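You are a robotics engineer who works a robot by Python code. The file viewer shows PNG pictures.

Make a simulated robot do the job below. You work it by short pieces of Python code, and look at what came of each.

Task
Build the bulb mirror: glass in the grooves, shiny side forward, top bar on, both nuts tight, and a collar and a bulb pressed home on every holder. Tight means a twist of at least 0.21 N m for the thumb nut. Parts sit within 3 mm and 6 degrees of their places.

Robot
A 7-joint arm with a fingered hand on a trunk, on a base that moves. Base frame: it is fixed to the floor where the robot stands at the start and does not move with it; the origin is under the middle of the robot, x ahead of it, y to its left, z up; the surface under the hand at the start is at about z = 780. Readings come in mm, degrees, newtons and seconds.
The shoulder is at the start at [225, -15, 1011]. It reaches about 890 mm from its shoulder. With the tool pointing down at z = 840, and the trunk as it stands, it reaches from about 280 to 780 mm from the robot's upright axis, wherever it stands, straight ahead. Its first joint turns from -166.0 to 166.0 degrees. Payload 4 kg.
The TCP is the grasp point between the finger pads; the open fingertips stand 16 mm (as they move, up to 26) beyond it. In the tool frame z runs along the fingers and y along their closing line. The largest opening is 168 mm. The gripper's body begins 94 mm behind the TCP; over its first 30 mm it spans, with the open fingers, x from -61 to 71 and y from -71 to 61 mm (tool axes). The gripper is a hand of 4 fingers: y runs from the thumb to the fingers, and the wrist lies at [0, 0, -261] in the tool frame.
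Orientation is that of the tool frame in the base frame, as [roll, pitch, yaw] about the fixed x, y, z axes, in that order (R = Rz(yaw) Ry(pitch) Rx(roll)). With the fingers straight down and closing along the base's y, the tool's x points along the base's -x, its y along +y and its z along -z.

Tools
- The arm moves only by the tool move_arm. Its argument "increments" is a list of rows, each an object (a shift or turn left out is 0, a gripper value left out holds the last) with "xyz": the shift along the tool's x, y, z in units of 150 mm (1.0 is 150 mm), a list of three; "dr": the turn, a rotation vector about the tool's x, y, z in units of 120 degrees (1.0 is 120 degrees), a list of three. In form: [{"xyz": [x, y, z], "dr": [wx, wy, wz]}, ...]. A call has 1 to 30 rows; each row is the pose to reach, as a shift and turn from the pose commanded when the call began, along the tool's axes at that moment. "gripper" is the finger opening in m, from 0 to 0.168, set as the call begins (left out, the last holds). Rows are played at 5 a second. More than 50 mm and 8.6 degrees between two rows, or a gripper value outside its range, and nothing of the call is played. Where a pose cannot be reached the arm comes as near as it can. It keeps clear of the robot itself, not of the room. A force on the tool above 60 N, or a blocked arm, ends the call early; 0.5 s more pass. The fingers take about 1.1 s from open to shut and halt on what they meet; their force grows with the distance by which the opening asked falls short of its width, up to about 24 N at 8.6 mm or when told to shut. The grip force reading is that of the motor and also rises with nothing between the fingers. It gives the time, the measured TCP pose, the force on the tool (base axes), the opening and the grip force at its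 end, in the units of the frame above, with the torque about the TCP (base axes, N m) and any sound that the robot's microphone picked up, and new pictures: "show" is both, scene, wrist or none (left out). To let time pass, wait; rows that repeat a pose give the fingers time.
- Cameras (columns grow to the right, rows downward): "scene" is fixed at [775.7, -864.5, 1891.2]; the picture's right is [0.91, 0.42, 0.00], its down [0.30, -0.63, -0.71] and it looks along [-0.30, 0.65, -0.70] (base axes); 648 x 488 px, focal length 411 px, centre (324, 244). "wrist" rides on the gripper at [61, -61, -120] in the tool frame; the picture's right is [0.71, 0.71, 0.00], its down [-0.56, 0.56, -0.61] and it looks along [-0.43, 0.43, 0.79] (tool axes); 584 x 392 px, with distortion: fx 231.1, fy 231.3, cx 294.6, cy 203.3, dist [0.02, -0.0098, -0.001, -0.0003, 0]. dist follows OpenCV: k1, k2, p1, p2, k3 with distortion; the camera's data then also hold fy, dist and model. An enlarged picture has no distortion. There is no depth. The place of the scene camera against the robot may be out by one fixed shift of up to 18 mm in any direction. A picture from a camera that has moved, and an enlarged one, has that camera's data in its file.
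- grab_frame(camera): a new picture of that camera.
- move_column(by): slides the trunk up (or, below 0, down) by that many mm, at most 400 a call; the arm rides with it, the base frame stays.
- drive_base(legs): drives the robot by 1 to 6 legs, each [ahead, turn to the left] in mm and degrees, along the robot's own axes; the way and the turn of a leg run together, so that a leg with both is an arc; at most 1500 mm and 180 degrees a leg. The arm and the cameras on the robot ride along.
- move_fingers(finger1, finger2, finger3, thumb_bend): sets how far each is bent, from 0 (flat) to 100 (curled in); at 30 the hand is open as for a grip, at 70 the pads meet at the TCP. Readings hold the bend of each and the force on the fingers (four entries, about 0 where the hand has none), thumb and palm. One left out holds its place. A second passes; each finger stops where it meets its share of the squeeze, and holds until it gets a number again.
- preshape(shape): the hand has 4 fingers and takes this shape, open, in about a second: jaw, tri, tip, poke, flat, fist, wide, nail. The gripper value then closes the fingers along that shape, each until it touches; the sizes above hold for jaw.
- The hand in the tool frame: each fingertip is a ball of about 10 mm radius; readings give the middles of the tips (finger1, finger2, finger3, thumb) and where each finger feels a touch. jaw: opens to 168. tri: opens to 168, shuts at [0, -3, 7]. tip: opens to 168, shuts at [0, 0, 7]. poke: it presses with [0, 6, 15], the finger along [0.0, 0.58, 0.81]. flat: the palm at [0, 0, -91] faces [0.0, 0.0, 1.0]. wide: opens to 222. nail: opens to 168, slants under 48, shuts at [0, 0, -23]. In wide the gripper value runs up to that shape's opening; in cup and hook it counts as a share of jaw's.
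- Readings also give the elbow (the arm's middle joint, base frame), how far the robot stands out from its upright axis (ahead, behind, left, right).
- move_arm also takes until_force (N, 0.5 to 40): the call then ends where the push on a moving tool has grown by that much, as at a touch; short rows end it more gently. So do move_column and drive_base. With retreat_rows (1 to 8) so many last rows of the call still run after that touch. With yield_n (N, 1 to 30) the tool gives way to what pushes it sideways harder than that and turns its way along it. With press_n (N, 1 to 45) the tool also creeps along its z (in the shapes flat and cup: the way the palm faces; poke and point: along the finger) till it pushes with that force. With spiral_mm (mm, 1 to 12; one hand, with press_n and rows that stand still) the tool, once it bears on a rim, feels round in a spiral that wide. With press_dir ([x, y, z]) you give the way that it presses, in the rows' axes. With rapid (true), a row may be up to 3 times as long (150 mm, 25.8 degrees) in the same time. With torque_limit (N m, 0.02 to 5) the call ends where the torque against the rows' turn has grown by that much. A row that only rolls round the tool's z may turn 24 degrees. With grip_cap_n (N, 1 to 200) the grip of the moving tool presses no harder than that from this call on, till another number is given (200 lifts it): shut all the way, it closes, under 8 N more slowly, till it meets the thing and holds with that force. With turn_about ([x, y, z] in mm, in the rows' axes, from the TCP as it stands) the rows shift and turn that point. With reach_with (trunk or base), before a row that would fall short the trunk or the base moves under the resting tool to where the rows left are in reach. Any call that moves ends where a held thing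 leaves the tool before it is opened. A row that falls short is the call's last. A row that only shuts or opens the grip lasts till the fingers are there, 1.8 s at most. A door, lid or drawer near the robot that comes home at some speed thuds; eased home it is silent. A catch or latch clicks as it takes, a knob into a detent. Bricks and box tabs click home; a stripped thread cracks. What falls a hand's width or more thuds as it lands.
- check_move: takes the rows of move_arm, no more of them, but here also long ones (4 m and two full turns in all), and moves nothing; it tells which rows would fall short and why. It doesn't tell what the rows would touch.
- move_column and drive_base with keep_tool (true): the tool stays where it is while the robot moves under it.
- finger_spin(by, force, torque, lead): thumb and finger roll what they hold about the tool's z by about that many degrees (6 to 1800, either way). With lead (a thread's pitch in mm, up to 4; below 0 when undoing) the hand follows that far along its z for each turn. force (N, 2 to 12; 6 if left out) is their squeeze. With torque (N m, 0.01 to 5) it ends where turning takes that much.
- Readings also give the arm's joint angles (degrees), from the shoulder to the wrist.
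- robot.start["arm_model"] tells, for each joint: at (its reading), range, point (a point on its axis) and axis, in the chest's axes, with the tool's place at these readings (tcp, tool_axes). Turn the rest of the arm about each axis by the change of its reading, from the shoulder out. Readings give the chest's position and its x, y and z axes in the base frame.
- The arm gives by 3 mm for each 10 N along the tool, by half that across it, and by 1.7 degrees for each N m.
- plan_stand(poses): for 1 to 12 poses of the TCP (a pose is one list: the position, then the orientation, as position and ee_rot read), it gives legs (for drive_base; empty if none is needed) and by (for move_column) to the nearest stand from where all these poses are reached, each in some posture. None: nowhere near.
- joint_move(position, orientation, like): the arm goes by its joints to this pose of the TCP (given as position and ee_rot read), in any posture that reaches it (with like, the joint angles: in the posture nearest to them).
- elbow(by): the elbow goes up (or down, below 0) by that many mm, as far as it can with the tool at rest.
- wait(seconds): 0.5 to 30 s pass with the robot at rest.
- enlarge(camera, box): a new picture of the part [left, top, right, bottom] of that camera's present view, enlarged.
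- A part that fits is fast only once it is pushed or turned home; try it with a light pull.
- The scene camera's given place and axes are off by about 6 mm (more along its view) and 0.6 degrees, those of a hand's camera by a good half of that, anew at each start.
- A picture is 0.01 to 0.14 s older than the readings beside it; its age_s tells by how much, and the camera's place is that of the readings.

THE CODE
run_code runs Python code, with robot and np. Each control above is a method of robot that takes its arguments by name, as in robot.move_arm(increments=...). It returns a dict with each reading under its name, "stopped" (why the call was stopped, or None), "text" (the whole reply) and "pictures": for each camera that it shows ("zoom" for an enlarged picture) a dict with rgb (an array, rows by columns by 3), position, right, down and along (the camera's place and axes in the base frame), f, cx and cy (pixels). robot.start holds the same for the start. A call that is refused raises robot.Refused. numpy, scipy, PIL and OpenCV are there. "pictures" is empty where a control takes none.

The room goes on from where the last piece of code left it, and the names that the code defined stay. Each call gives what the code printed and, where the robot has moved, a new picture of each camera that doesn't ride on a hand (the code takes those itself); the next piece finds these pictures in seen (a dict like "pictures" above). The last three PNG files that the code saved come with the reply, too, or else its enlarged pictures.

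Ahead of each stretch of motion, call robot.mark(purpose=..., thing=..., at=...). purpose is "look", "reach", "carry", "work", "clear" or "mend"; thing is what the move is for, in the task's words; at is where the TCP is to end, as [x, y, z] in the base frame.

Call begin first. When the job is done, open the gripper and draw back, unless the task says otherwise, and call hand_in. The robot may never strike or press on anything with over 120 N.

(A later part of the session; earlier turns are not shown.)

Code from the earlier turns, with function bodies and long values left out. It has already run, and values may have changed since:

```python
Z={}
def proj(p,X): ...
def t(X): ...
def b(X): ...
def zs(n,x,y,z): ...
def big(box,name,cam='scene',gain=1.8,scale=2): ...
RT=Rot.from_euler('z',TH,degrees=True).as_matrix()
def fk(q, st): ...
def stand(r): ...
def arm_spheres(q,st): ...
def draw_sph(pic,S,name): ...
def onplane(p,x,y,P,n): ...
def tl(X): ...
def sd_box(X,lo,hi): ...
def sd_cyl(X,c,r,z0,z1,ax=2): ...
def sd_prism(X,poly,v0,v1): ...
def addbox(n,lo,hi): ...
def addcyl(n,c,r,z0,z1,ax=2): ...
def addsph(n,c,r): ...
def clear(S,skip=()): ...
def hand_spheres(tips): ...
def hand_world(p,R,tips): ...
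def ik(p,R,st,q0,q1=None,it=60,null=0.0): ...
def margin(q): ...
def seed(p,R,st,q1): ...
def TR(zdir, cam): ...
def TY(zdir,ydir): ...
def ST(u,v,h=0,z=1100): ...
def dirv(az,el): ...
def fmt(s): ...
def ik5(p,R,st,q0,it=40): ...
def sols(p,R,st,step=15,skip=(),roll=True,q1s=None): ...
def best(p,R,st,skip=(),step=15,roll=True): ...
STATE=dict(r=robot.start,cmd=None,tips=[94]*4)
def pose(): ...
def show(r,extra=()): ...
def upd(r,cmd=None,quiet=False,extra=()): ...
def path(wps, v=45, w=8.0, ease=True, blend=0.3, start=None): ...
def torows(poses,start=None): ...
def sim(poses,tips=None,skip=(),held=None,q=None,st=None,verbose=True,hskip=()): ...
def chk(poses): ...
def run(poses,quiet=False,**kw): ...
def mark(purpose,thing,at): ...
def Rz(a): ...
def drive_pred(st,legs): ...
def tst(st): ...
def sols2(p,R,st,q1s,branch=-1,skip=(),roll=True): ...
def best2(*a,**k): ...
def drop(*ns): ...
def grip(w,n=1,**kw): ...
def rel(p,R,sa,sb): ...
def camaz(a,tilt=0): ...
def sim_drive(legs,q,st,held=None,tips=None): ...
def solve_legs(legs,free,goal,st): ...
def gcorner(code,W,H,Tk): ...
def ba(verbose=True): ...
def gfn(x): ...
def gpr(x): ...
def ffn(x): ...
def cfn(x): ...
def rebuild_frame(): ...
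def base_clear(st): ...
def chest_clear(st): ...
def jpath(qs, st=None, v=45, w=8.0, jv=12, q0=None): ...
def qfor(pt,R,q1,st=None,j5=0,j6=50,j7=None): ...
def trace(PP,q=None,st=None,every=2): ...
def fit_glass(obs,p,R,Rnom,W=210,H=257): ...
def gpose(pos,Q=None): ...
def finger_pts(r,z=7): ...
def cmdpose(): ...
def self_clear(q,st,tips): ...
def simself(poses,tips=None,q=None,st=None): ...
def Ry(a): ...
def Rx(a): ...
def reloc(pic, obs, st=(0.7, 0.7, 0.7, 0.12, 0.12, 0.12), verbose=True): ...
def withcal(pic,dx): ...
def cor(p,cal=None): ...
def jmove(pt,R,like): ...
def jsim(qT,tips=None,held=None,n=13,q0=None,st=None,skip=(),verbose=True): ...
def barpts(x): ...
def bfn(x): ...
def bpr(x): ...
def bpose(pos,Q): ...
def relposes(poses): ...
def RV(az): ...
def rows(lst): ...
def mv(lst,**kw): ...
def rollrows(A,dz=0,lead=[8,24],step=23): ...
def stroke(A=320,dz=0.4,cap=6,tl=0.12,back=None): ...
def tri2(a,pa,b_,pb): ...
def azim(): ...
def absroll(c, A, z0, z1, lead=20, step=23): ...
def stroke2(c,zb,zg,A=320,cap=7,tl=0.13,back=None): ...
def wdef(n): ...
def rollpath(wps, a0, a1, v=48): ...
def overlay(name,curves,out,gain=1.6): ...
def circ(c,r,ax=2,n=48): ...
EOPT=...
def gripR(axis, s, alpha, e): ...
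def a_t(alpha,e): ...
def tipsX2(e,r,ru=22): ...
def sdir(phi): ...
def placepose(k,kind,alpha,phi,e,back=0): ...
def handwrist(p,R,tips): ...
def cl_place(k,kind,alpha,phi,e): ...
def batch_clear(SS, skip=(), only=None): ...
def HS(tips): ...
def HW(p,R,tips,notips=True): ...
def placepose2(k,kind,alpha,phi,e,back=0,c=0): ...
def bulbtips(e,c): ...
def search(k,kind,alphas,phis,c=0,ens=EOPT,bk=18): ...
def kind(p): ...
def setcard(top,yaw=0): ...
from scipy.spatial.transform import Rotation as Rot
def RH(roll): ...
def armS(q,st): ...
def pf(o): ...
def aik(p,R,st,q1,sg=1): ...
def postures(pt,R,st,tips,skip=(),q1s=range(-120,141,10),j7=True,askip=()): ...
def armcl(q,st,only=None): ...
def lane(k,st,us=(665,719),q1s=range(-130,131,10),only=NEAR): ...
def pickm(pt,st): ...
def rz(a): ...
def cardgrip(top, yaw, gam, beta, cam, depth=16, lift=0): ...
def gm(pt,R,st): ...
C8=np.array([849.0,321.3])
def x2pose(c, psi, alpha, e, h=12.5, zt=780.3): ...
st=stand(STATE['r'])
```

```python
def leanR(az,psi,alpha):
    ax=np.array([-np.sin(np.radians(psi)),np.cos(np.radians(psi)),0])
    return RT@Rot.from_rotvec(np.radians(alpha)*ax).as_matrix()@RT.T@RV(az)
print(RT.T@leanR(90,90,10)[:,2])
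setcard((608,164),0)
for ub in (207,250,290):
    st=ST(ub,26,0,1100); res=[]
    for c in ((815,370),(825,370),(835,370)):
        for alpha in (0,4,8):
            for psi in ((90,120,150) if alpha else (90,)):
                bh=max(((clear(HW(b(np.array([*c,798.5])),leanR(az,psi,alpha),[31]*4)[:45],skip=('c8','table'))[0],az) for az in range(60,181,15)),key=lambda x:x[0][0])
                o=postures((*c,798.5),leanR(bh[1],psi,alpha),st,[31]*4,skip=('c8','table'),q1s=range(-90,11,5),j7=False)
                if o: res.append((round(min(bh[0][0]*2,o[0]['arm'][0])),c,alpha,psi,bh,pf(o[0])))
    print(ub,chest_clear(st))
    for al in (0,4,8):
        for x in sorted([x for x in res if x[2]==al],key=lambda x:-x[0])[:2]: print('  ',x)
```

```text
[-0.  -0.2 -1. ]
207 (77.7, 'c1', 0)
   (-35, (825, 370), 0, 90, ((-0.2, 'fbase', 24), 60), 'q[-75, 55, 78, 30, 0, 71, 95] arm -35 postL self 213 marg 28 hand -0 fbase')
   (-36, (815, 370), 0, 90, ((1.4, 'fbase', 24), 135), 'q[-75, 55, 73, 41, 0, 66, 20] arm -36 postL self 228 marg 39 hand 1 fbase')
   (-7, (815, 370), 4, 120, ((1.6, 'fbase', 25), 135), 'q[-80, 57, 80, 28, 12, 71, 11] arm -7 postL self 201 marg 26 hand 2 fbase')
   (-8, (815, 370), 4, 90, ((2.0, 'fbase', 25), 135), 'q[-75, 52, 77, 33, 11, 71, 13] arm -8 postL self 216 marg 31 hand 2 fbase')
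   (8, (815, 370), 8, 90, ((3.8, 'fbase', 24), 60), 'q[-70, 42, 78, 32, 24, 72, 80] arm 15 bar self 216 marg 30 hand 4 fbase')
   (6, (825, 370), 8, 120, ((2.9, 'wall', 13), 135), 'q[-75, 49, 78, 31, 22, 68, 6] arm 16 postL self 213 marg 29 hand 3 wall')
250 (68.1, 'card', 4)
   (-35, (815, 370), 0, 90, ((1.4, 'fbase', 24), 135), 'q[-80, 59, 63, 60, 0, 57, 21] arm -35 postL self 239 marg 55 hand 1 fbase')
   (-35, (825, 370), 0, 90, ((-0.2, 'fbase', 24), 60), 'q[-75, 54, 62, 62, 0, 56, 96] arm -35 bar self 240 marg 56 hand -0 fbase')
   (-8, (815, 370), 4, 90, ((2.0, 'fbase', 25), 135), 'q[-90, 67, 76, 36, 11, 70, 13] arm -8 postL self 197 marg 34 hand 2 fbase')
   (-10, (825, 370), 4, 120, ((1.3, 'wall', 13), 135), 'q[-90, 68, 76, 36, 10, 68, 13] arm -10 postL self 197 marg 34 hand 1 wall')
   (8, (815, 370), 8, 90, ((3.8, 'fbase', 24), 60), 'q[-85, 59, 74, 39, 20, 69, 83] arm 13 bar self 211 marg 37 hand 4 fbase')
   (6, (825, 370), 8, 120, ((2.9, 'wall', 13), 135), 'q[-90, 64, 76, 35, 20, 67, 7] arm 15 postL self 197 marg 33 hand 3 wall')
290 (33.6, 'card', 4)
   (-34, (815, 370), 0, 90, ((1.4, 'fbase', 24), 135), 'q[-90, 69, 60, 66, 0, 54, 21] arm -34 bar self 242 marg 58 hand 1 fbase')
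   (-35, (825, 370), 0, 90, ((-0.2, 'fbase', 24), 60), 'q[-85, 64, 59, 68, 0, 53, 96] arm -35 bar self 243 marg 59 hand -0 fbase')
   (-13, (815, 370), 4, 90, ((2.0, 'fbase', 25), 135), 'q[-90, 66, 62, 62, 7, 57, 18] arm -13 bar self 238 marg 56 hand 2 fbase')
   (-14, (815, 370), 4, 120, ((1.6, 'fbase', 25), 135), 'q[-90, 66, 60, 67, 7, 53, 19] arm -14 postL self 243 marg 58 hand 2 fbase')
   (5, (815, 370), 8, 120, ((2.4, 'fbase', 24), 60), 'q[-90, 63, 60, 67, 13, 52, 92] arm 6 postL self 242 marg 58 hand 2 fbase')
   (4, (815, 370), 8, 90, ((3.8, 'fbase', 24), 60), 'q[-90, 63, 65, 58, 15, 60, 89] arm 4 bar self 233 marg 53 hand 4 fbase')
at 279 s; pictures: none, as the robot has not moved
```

```python
setcard((545,342),0)
for ub in (207,235,250):
    st=ST(ub,26,0,1095); print('base',ub,chest_clear(st))
    e=EOPT['low']
    for c,psi,alpha,lo in (((826,370),100,20,43),((826,370),100,25,43),((826,370),110,20,43),((650,362),100,20,43)):
        pt,R=x2pose(c,psi,alpha,e); tips=tipsX2(e,lo,11)
        hc=clear(HW(b(pt),R,tips)[:45],skip=('c8','table'))[:2]
        o=postures(pt,R,st,tips,skip=('c8','table'),q1s=range(-100,-9,5))
        print('  pinch',c,psi,alpha,hc,pf(o[0]) if o else None)
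    for psi,alpha in ((110,22),(120,22),(120,28),(130,28)):
        R=gripR((0,0,-1),-np.array([np.cos(np.radians(psi)),np.sin(np.radians(psi)),0]),alpha,e)
        pt=t(b(np.array([*C8,790.3]))-R@(7.8*e+np.array([0,0,6.5])+12.5*a_t(alpha,e)))
        hc=clear(HW(b(pt),R,[11]*4)[:45],skip=('c8','table'))[:2]
        o=postures(pt,R,st,[11]*4,skip=('c8','table'),q1s=range(-100,-9,5))
        print('  drag',psi,alpha,hc,pf(o[0]) if o else None)
    o=postures((650,362,798),RV(90),st,[31]*4,skip=('table',)); print('  regrip',pf(o[0]))
```

```text
base 207 (52.0, 'card', 6)
  pinch (826, 370) 100 20 [(2.3, 'fbase', 25), (17.0, 'postL', 23)] None
  pinch (826, 370) 100 25 [(2.5, 'fbase', 25), (16.0, 'postL', 23)] None
  pinch (826, 370) 110 20 [(8.9, 'fbase', 25), (16.2, 'tabL', 35)] q[-45, 5, 68, 52, 41, 60, 30] arm 39 bar self 217 marg 43 hand 8 fbase
  pinch (650, 362) 100 20 [(24.0, 'fbase', 14), (24.1, 'cbase', 35)] q[-30, -28, 42, 104, 20, 48, 80] arm 22 card self 239 marg 43 hand 24 cbase
  drag 110 22 [(-0.2, 'wall', 13), (1.6, 'fbase', 33)] q[-50, 14, 71, 47, 46, 60, 20] arm 24 bar self 212 marg 38 hand -0 wall
  drag 120 22 [(-1.1, 'wall', 13), (-0.2, 'fbase', 34)] q[-55, 21, 65, 58, 37, 52, 18] arm 21 postL self 228 marg 47 hand -1 wall
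  drag 120 28 [(-3.3, 'fbase', 33), (2.0, 'wall', 13)] q[-40, -3, 66, 60, 46, 51, 20] arm 37 postL self 220 marg 38 hand -3 fbase
  drag 130 28 [(-3.3, 'fbase', 33), (3.2, 'wall', 13)] q[-25, -23, 61, 70, 41, 45, 22] arm 23 postL self 230 marg 43 hand -3 fbase
  regrip q[-80, 54, 41, 104, 0, 36, 71] arm 31 hL3 self 239 marg 43 hand 13 fbase
base 235 (28.1, 'card', 6)
  pinch (826, 370) 100 20 [(2.3, 'fbase', 25), (17.0, 'postL', 23)] q[-55, 17, 67, 55, 40, 62, 38] arm 39 bar self 216 marg 44 hand 2 fbase
  pinch (826, 370) 100 25 [(2.5, 'fbase', 25), (16.0, 'postL', 23)] None
  pinch (826, 370) 110 20 [(8.9, 'fbase', 25), (16.2, 'tabL', 35)] q[-65, 29, 68, 54, 39, 58, 27] arm 46 bar self 221 marg 45 hand 8 fbase
  pinch (650, 362) 100 20 [(24.0, 'fbase', 14), (24.1, 'cbase', 35)] q[-45, -10, 38, 112, 19, 43, 79] arm 26 card self 222 marg 35 hand 24 cbase
  drag 110 22 [(-0.2, 'wall', 13), (1.6, 'fbase', 33)] q[-65, 32, 69, 52, 43, 57, 21] arm 26 bar self 218 marg 41 hand -0 wall
  drag 120 22 [(-1.1, 'wall', 13), (-0.2, 'fbase', 34)] q[-65, 33, 62, 64, 35, 49, 20] arm 21 postL self 232 marg 49 hand -1 wall
  drag 120 28 [(-3.3, 'fbase', 33), (2.0, 'wall', 13)] q[-55, 16, 62, 69, 42, 46, 22] arm 37 postL self 228 marg 42 hand -3 fbase
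  drag 130 28 [(-3.3, 'fbase', 33), (3.2, 'wall', 13)] q[-45, 3, 55, 82, 37, 38, 23] arm 23 postL self 240 marg 47 hand -3 fbase
  regrip q[-90, 64, 41, 104, 0, 36, 71] arm 31 hL3 self 214 marg 43 hand 13 fbase
base 250 (15.5, 'card', 6)
  pinch (826, 370) 100 20 [(2.3, 'fbase', 25), (17.0, 'postL', 23)] q[-65, 29, 67, 54, 40, 62, 36] arm 42 wall self 216 marg 44 hand 2 fbase
  pinch (826, 370) 100 25 [(2.5, 'fbase', 25), (16.0, 'postL', 23)] q[-55, 12, 71, 50, 53, 64, 31] arm 32 card self 202 marg 31 hand 2 fbase
  pinch (826, 370) 110 20 [(8.9, 'fbase', 25), (16.2, 'tabL', 35)] q[-70, 35, 66, 57, 37, 57, 29] arm 45 bar self 223 marg 47 hand 8 fbase
  pinch (650, 362) 100 20 [(24.0, 'fbase', 14), (24.1, 'cbase', 35)] q[-55, 2, 37, 115, 19, 41, 77] arm 27 card self 215 marg 32 hand 24 cbase
  drag 110 22 [(-0.2, 'wall', 13), (1.6, 'fbase', 33)] q[-75, 43, 72, 45, 46, 59, 16] arm 32 bar self 213 marg 38 hand -0 wall
  drag 120 22 [(-1.1, 'wall', 13), (-0.2, 'fbase', 34)] q[-70, 38, 61, 66, 34, 48, 20] arm 21 bar self 234 marg 50 hand -1 wall
  drag 120 28 [(-3.3, 'fbase', 33), (2.0, 'wall', 13)] q[-60, 21, 60, 72, 41, 45, 23] arm 38 postL self 231 marg 43 hand -3 fbase
  drag 130 28 [(-3.3, 'fbase', 33), (3.2, 'wall', 13)] q[-50, 8, 53, 86, 36, 36, 24] arm 24 postL self 242 marg 48 hand -3 fbase
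  regrip q[-100, 75, 43, 100, 0, 38, 70] arm 31 card self 201 marg 47 hand 13 fbase
at 279 s; pictures: none, as the robot has not moved
```

```python
setcard((607.5,164),-0.4)
gp,GR=cardgrip((610,164),0,20,0,'b',depth=14); gp=gp+np.array([-2.5,0,0]); dz=RT.T@GR[:,2]; print(gp,dz)
P1=path([((642,156,1062),RV(90)),(gp-45*dz,GR)],v=30,w=8)
s=sim(P1[1:],tips=[20]*4); trace(P1)
P2=path([(gp,GR)],v=20,w=8,start=P1[-1]); s=sim(P2,tips=[27]*4,q=s['q'])
setcard((545,342),0)
P3=path([(gp+np.array([-62.5,178,0]),GR)],v=25,w=8,start=P2[-1]); s2=sim(P3,tips=[12]*4,q=s['q'],hskip=('card',)); trace(P3,q=s['q'])
setcard((607.5,164),-0.4)
```

```text
[ 599.3  164.  1030.5] [-0.3  0.  -0.9]
sim rows 5 err 0.0187 margin 0 arm (66.1, 'card', 2, 0) hand (11.8, 'card', 37, 1) held  q [-21, 21, 5, 104, -84, 90, 130]
0 [ 638.  155. 1050.] [-11. -13. -20. 126.  -0.  74.  70.] tilt 0
2 [ 631.  159. 1066.] [-12.  -6. -14. 118. -19.  83.  81.] tilt 8
4 [ 617.  163. 1072.] [-27.  29.   5. 103. -84.  91. 127.] tilt 18
5 [ 615.  164. 1073.] [-21.  21.   5. 104. -84.  90. 130.] tilt 20
sim rows 5 err 0.0012 margin 0 arm (65.0, 'card', 2, 4) hand (4.5, 'card', 7, 2) held  q [-8, -6, -4, 119, -38, 82, 96]
sim rows 10 err 0.0000 margin 28 arm (30.4, 'card', 2, 5) hand (43.3, 'hT1', 18, 0) held  q [-35, 1, 5, 110, -52, 76, 129]
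0 [ 596.  174. 1030.] [-10.  -5.  -4. 119. -39.  82.  98.] tilt 20
2 [ 582.  213. 1030.] [-16.  -3.  -3. 119. -43.  81. 106.] tilt 20
4 [ 567.  256. 1030.] [-23.  -1.  -1. 117. -47.  79. 114.] tilt 20
6 [ 552.  300. 1030.] [-29.   0.   2. 114. -50.  77. 121.] tilt 20
8 [ 539.  335. 1030.] [-34.   1.   5. 111. -52.  76. 128.] tilt 20
9 [ 537.  342. 1030.] [-35.   1.   5. 110. -52.  76. 129.] tilt 20
at 279 s; pictures: none, as the robot has not moved
```

```python
def qtrace(P,q=None,st=None):
    st=stand(STATE['r']) if st is None else st
    q=np.array(STATE['r']['joint angles'],float) if q is None else np.array(q,float); Q=[q]; E=[]
    for p,R in P:
        q,e=ik(p,R,st,q); Q.append(q); E.append(e)
    return np.array(Q),max(E)
for gam,beta in ((0,0),(10,-6),(15,-9),(15,-12),(20,-12),(20,-16),(10,10),(15,15)):
    gp,GR=cardgrip((607.5,164),0,gam,beta,'b',depth=12); dz=RT.T@GR[:,2]
    P1=path([((642,156,1060),RV(90)),(gp-38*dz,GR)],v=30,w=8)
    P2=path([(gp,GR)],v=20,w=8,start=P1[-1]); P3=path([(gp+np.array([-62.5,178,0]),GR)],v=25,w=8,start=P2[-1])
    P4=path([(gp+np.array([-62.5,178,0])-45*dz,GR)],v=25,w=8,start=P3[-1])
    Q,e=qtrace(P1+P2+P3+P4); print(gam,beta,'err %.3f'%e,'max step',np.abs(np.diff(Q,axis=0)).max(0).round(0),'J5',Q[:,4].min().round(),Q[:,4].max().round(),'J6',Q[:,5].min().round(),Q[:,5].max().round(),Q[-1].round())
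```

```text
0 0 err 0.000 max step [3. 1. 4. 3. 0. 3. 4.] J5 -0.0 0.0 J6 70.0 80.0 [-40. -15. -16. 117.  -0.  79. 101.]
10 -6 err 0.000 max step [4. 6. 2. 4. 8. 6. 5.] J5 -38.0 4.0 J6 73.0 88.0 [-51.  14.  -0. 104. -38.  88. 119.]
15 -9 err 0.000 max step [25. 27.  8. 13. 34.  7. 36.] J5 -41.0 8.0 J6 73.0 97.0 [-87.  58.  16.  84.  -5.  97.  78.]
15 -12 err 0.000 max step [ 8. 11.  6.  6. 12.  7.  5.] J5 -18.0 29.0 J6 73.0 97.0 [-72.  38.  11.  91. -15.  97.  92.]
20 -12 err 0.000 max step [13. 15.  6. 10. 12.  6. 14.] J5 -25.0 12.0 J6 73.0 104.0 [-87.  57.  23.  77.  -3. 104.  76.]
20 -16 err 0.000 max step [21. 24. 10. 11. 22.  6. 25.] J5 -0.0 47.0 J6 73.0 102.0 [-54.   6.  14.  90.  16. 102.  73.]
10 10 err 0.000 max step [ 3.  8.  2.  3. 27.  3. 16.] J5 -58.0 -0.0 J6 65.0 78.0 [-30.  -2. -11. 116. -51.  72. 127.]
15 15 err 0.000 max step [ 3.  8.  5.  4. 26.  3. 15.] J5 -72.0 -0.0 J6 61.0 78.0 [-26.   2.  -7. 116. -63.  68. 131.]
at 279 s; pictures: none, as the robot has not moved
```

```python
gp,GR=cardgrip((607.5,164),0,10,-6,'b',depth=12); dz=RT.T@GR[:,2]
mark('reach','card in front of the holders',gp)
P1=path([((642,156,1060),RV(90)),((628,162,1072),GR),(gp-36*dz,GR)],v=30,w=8)
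r=run(P1[:2]); r=run(P1[2:],gripper=0.044); STATE['tips']=[31]*4
big((150,60,450,260),'w2',cam='wrist',gain=1.3)
p_=cor(Z['w2']); print(gp, proj(p_,b(gp+6.5*dz)))
```

```text
t=279.6 stop: None | tcp [ 636.2  158.7 1064.5] z [-0.042, -0.037, -0.998] y [0.708, -0.706, -0.003] | F [1.4 0.2 0. ] T [0.01, -0.0, -0.03] | w 7.7 gf 0.1 [0.1, 0.0, 0.0, 0.0, 0.0, 0.0] | q [-12, -14, -18, 121, 4, 80, 68] cz 1095.4
    joints allow a turn about the tool's z of : [130.0, -260.0]
    stops so far : 1
t=280.6 stop: None | tcp [ 607.   166.3 1067.3] z [-0.175, -0.108, -0.979] y [0.711, -0.701, -0.05] | F [0.4 0.1 0.9] T [0.01, -0.0, 0.04] | w 43.2 gf 0.0 [0.1, 0.0, 0.1, 0.0, 0.0, 0.1] | q [-16, -15, -14, 119, 6, 87, 68] cz 1095.5
    joints allow a turn about the tool's z of : [190.0, -330.0]
    stops so far : 1
[ 599.2  164.7 1032.4] [575.8 403.3]
at 281 s; pictures: scene, w2.png
```

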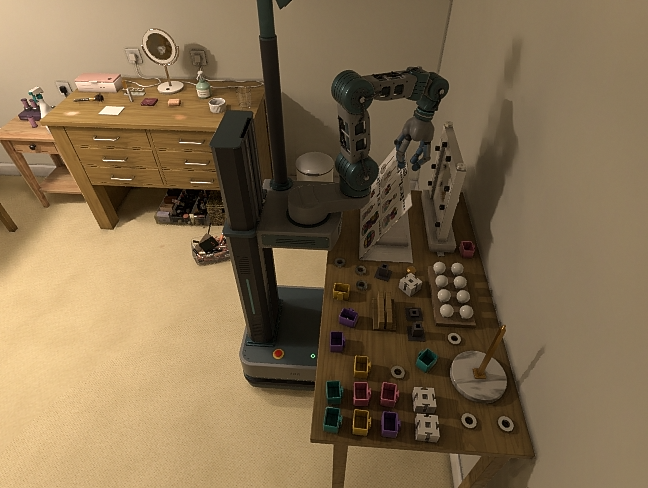

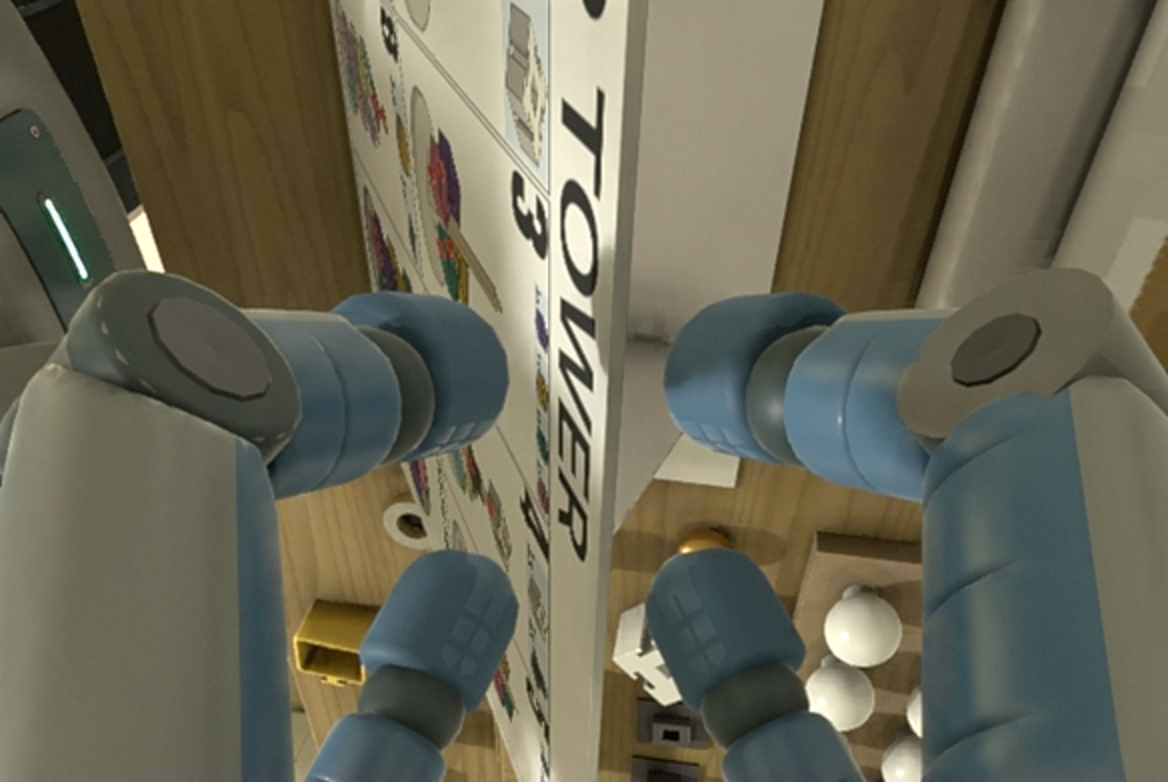

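```python
print(zs('w2',608,450,1042),zs('w2',630,100,1042))
r=run(path([(gp,GR)],v=20,w=8))
r=grip(0.0,n=2,grip_cap_n=9)
print(r['touch'])
big((150,60,450,260),'w2',cam='wrist',gain=1.3)
big((345,125,475,275),'s4',gain=1.3)
```

```text
[ 607.   165.2 1042. ] [ 608.   226.9 1042. ]
t=281.8 stop: None | tcp [ 599.   166.1 1031.7] z [-0.177, -0.103, -0.979] y [0.712, -0.7, -0.055] | F [-0.3 -0.4  0.1] T [0.02, -0.01, -0.01] | w 43.0 gf 0.1 [0.0, 0.0, 0.0, 0.0, 0.0, 0.1] | q [-18, -11, -15, 126, 2, 80, 71] cz 1095.4
    joints allow a turn about the tool's z of : [140.0, -330.0]
    stops so far : 1
t=283.7 stop: None | tcp [ 598.7  165.9 1031.7] z [-0.176, -0.1, -0.979] y [0.712, -0.7, -0.056] | F [-0.7  0.8 -0.1] T [-0.01, 0.05, -0.02] | w 10.2 gf 6.4 [2.7, 3.8, 2.8, 0.0, 2.3, 0.0] | q [-17, -11, -15, 126, 2, 80, 71] cz 1095.4
    mean force : [-0.19, -0.09, 0.19]
    touch : [[7.0, -2.9, 5.2], [-3.0, 7.2, 5.6], [-10.0, 5.1, 9.3], [5.0, -11.1, 9.3]]
    joints allow a turn about the tool's z of : [140.0, -330.0]
    stops so far : 1
    fingertips [[12.0, 0.0, 6.9], [-0.1, 11.4, 7.7], [-14.4, -0.4, 6.6], [0.6, -16.0, 6.5]]
[[7.0, -2.9, 5.2], [-3.0, 7.2, 5.6], [-10.0, 5.1, 9.3], [5.0, -11.1, 9.3]]
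at 284 s; pictures: scene, w2.png, s4.png
```

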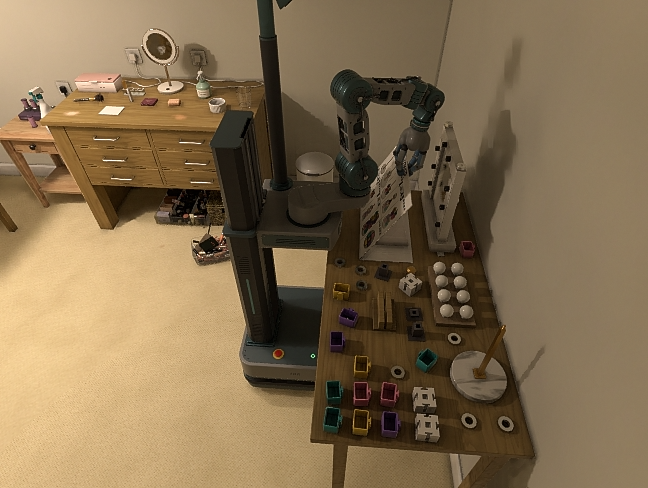

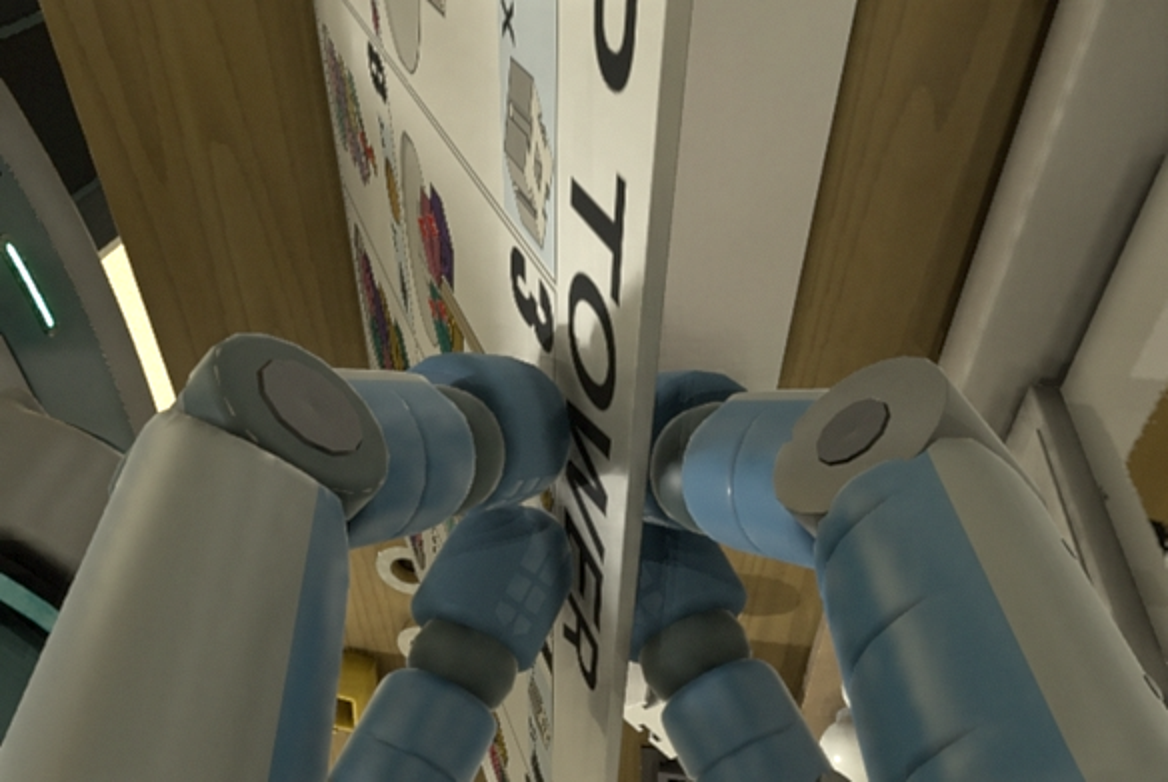

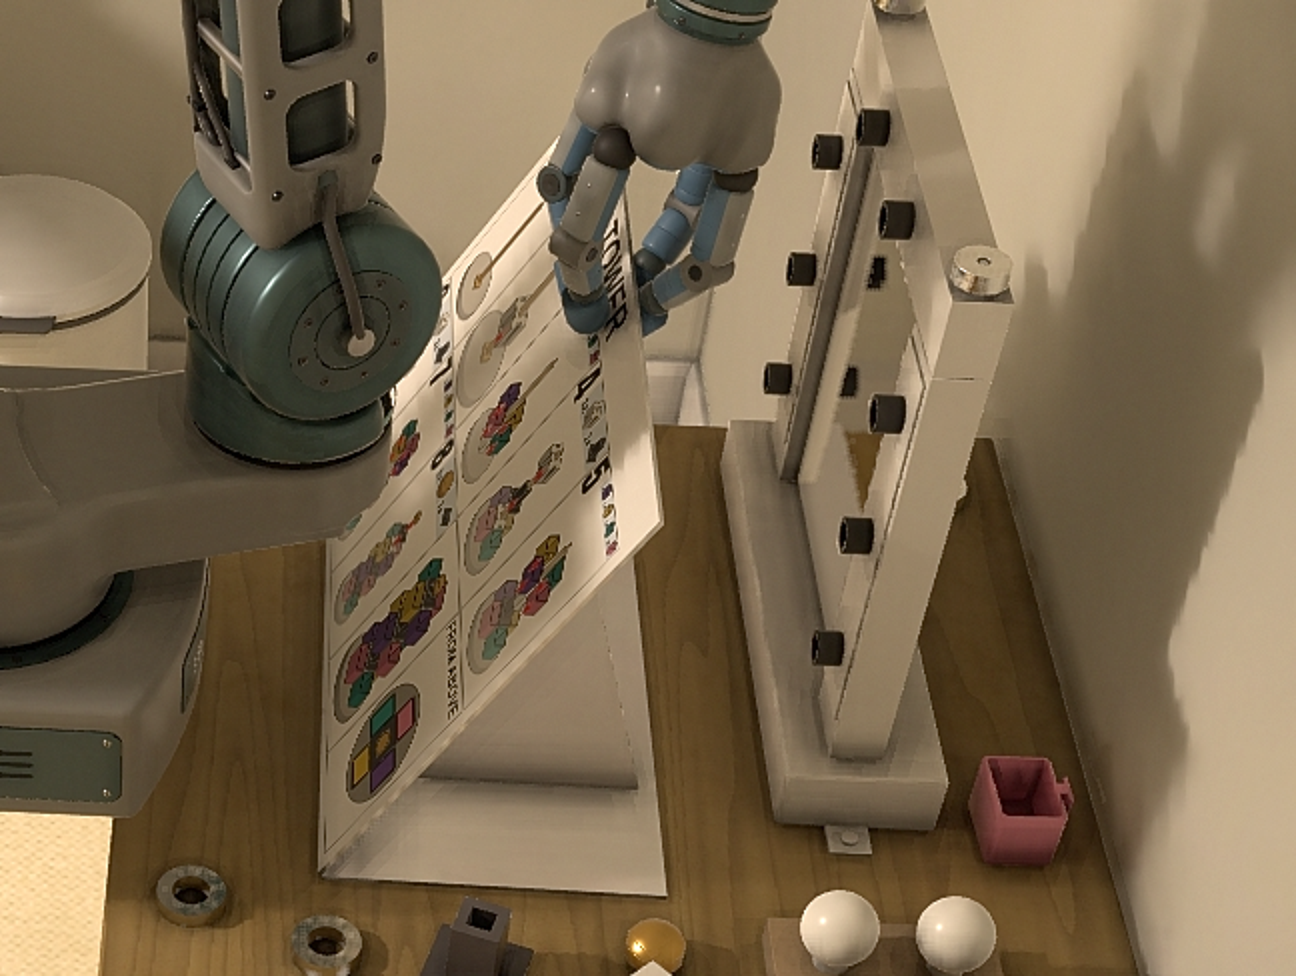

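```python
mark('carry','card in front of the holders',gp+np.array([-62,178,0]))
p0,R0=pose(); pt0=t(p0)
r=run(path([(pt0+np.array([-20,56,0.5]),R0)],v=18,w=8),gripper=0.0,grip_cap_n=16)
print(r['touch'],r['fingertips'])
big((150,60,450,260),'w2',cam='wrist',gain=1.3)
big((345,125,475,275),'s4',gain=1.3)
```

```text
t=285.3 stop: None | tcp [ 578.2  220.6 1031.3] z [-0.182, -0.101, -0.978] y [0.711, -0.701, -0.06] | F [ 0.3 -1.9  0.9] T [0.01, 0.31, 0.17] | w 10.6 gf 15.7 [14.5, 19.4, 13.3, 0.0, 16.3, 0.0] | q [-27, -6, -13, 125, -5, 80, 82] cz 1095.4
    touch : [[5.7, -3.6, 3.5], [-3.0, 7.7, 5.9], [-10.5, 4.3, 10.8], [4.3, -12.7, 13.1]]
    joints allow a turn about the tool's z of : [190.0, -340.0]
    stops so far : 1
[[5.7, -3.6, 3.5], [-3.0, 7.7, 5.9], [-10.5, 4.3, 10.8], [4.3, -12.7, 13.1]] [[10.7, -0.1, 6.0], [0.3, 10.4, 7.4], [-13.1, 0.5, 5.8], [0.1, -14.1, 6.2]]
at 285 s; pictures: scene, w2.png, s4.png
```

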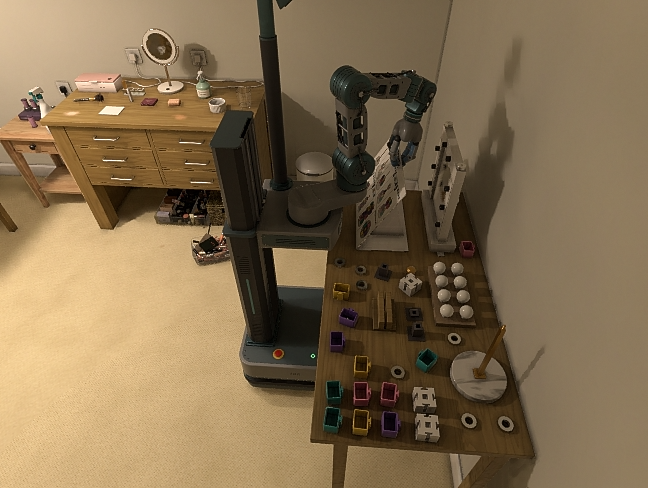

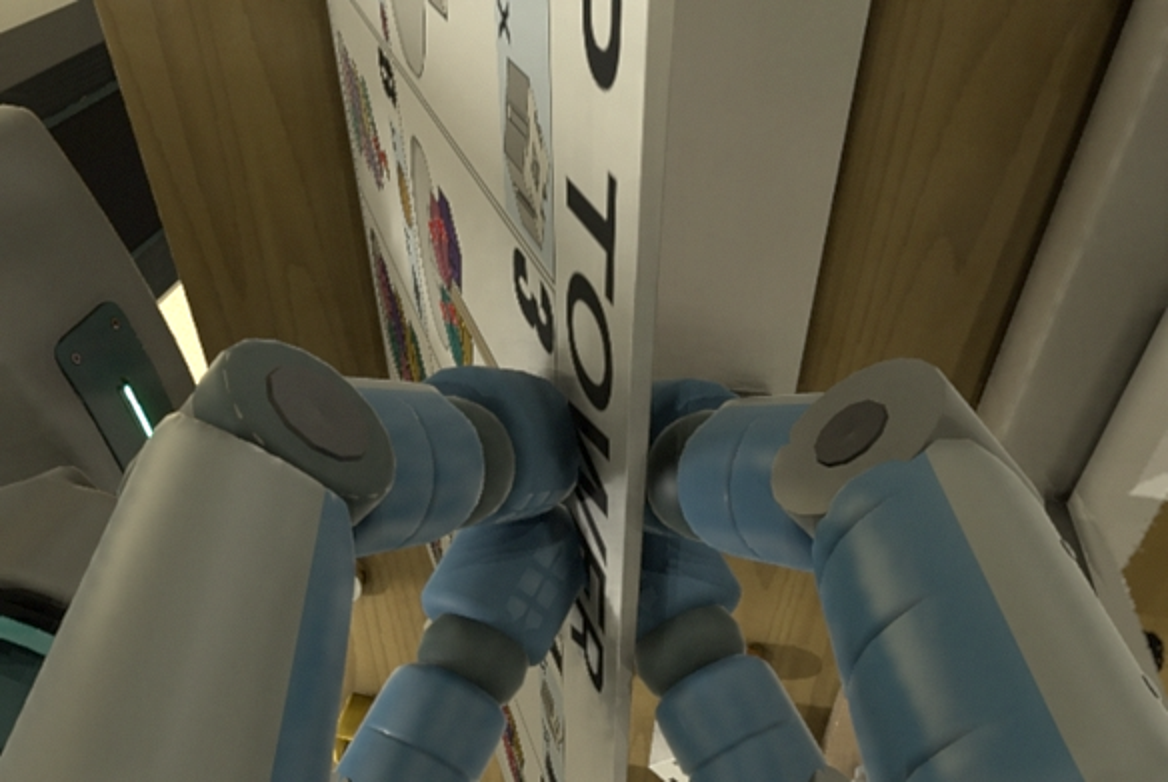

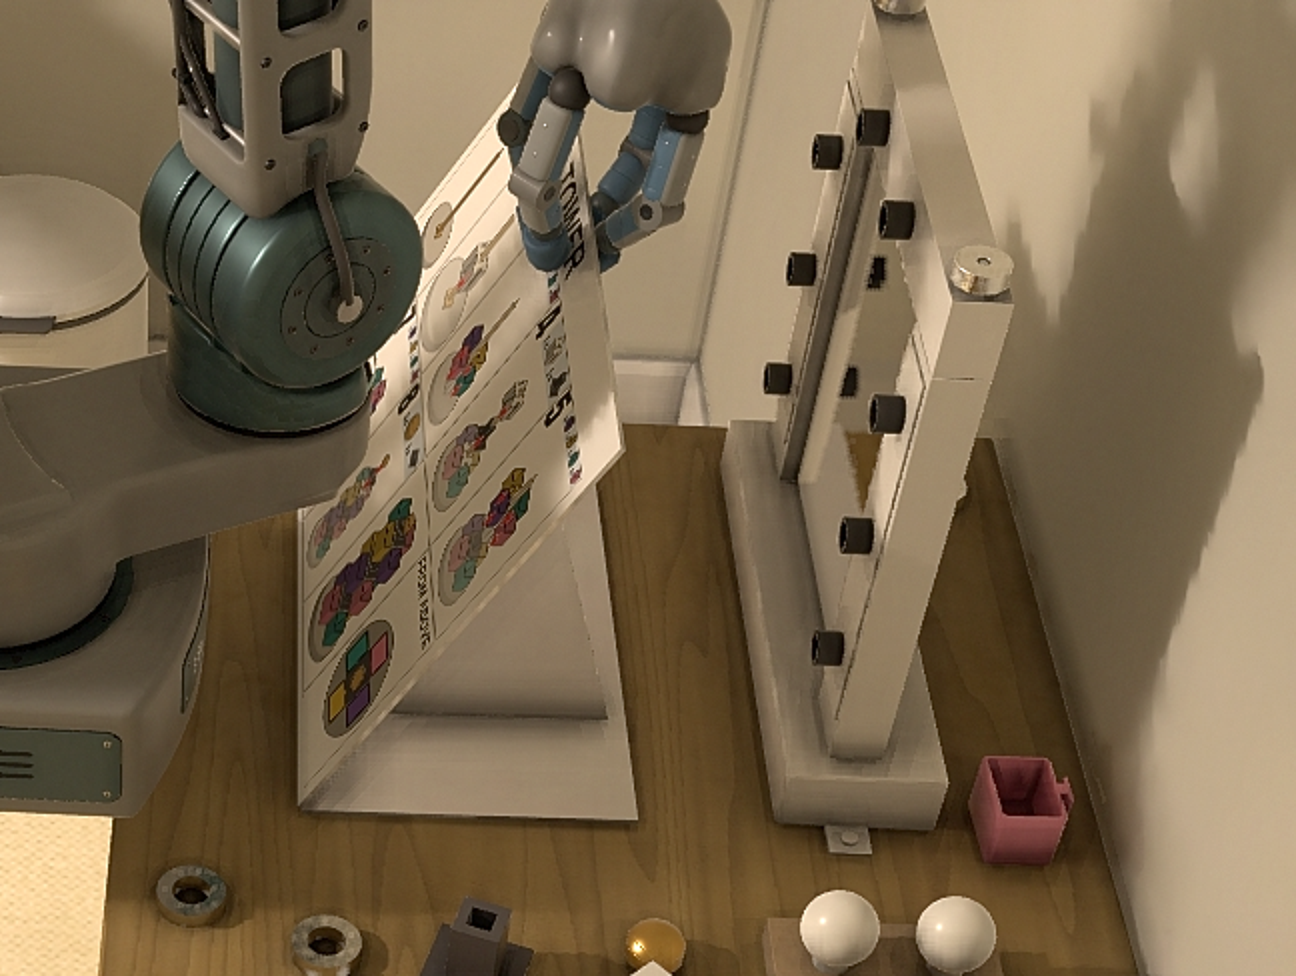

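```python
p0,R0=pose(); pt0=t(p0)
r=run(path([(np.array([537,336,1031.5]),R0)],v=22,w=8))
big((345,95,475,275),'s4',gain=1.3)
```

```text
t=287.4 stop: None | tcp [ 539.8  335.9 1032.5] z [-0.184, -0.109, -0.977] y [0.712, -0.7, -0.056] | F [ 1.6 -1.2  1.8] T [-0.12, 0.36, 0.2] | w 10.7 gf 16.9 [15.9, 21.7, 16.2, 0.1, 17.1, 0.1] | q [-45, 1, -3, 115, -16, 80, 103] cz 1095.5
    touch : [[6.3, -2.6, 4.1], [-2.5, 6.1, 4.7], [-10.5, 4.7, 12.0], [4.2, -13.5, 13.6]]
    joints allow a turn about the tool's z of : [100.0, -350.0]
    stops so far : 1
at 287 s; pictures: scene, s4.png
```

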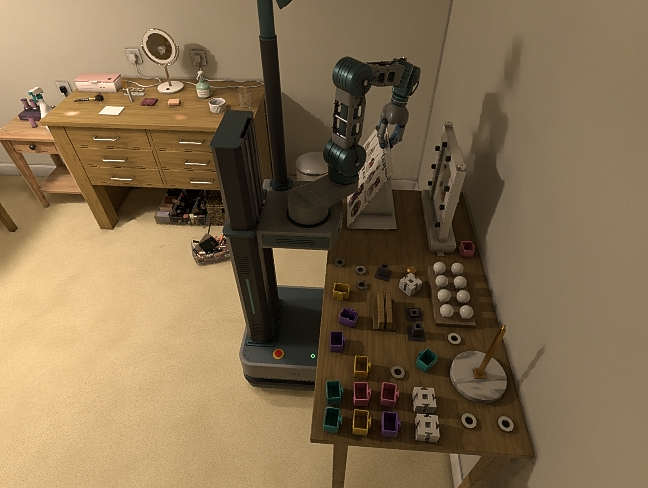

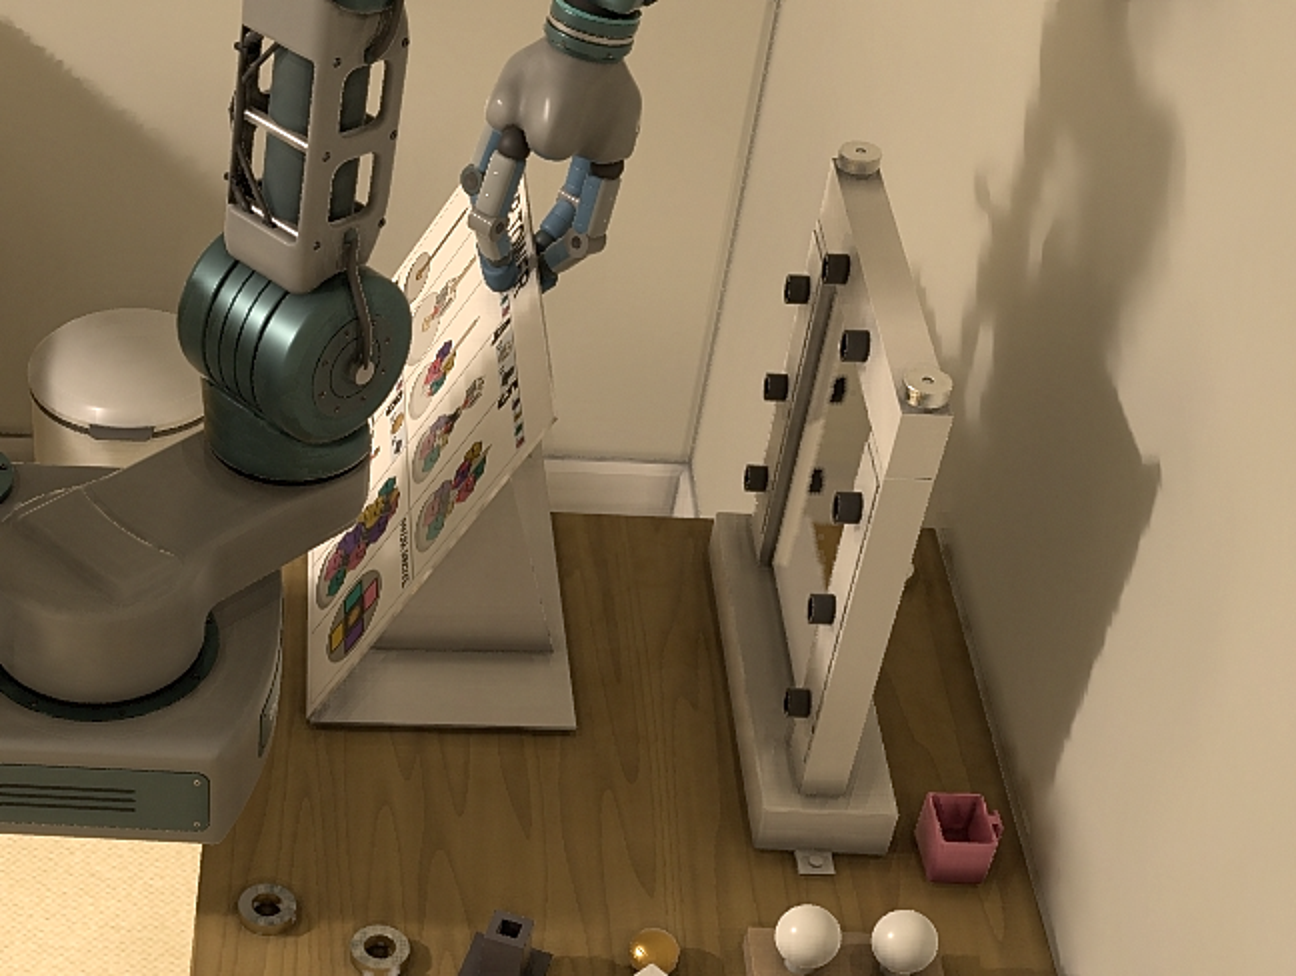

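```python
mark('clear','card in front of the holders',(547,341,1075))
p0,R0=pose(); pt0=t(p0); dz=RT.T@R0[:,2]
r=run([(p0,R0)]+path([(pt0-42*dz,R0)],v=22,w=8),gripper=0.04); STATE['tips']=[29]*4
big((345,95,475,275),'s4',gain=1.3)
big((0,0,584,392),'w1',cam='wrist',gain=1.4)
```

```text
t=289.7 stop: None | tcp [ 546.8  341.  1072.3] z [-0.174, -0.099, -0.98] y [0.708, -0.704, -0.055] | F [-0.4  0.1 -0.6] T [-0.04, 0.01, 0.01] | w 39.8 gf 0.0 [0.1, 0.0, 0.0, 0.1, 0.0, 0.1] | q [-50, 13, -2, 106, -31, 87, 113] cz 1095.4
    joints allow a turn about the tool's z of : [160.0, -350.0]
    stops so far : 1
at 290 s; pictures: scene, s4.png, w1.png
```

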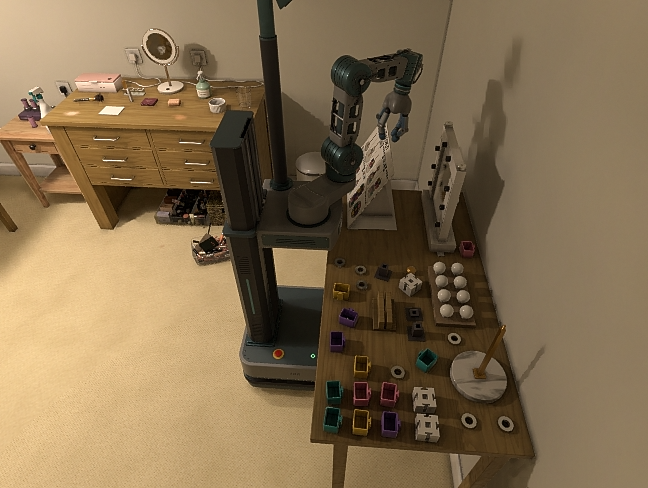

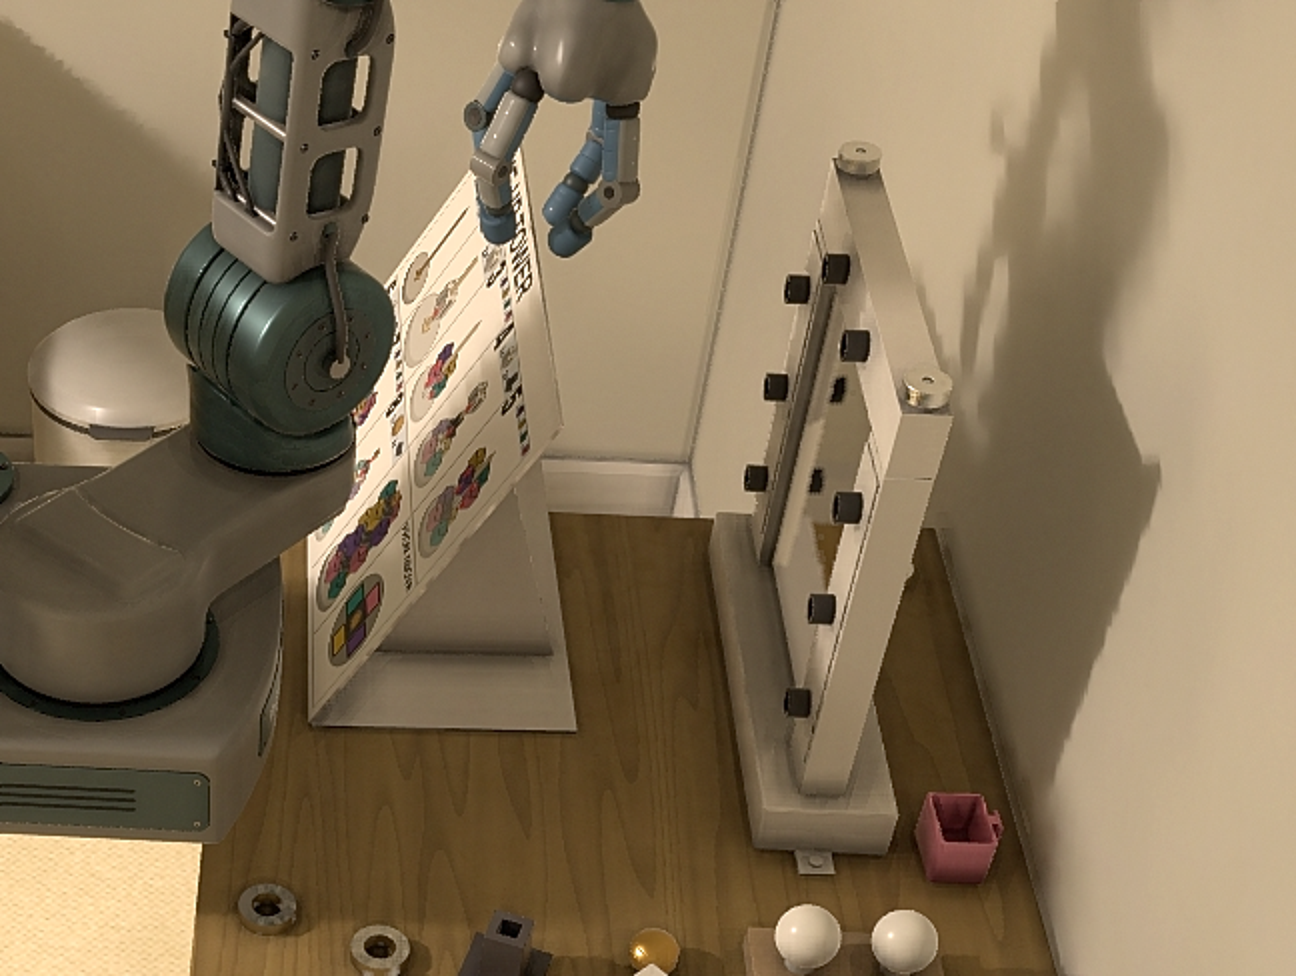

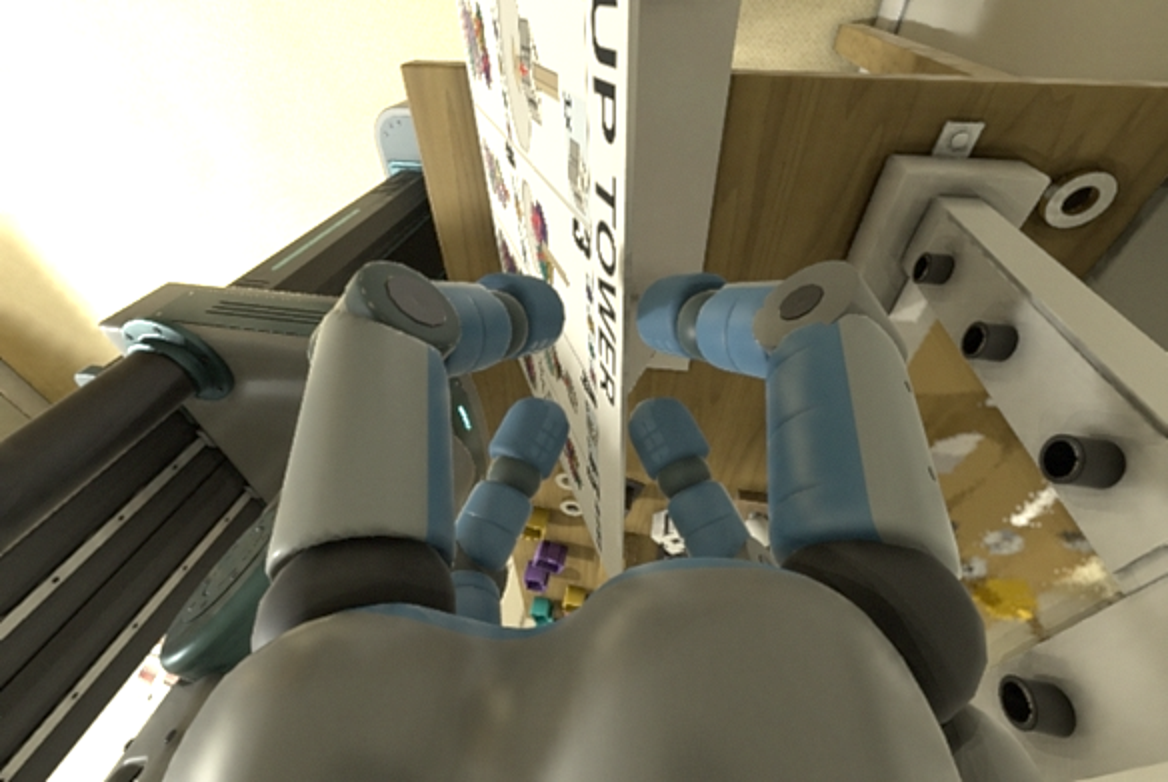

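```python
print('card',[zs('s4',*px) for px in [(577,730,783),(309,724,783),(562,428,1043)]],zs('w1',634,20,1042),zs('w1',618,560,1042))
big((420,25,584,150),'w3',cam='wrist',gain=1.6)
```

```text
card [array([598.2, 123.2, 783. ]), array([406.2, 117.1, 783. ]), array([ 557.7,  121.1, 1043. ])] [ 547.6  435.2 1042. ] [ 553.8  174.  1042. ]
at 290 s; pictures: w3.png
```

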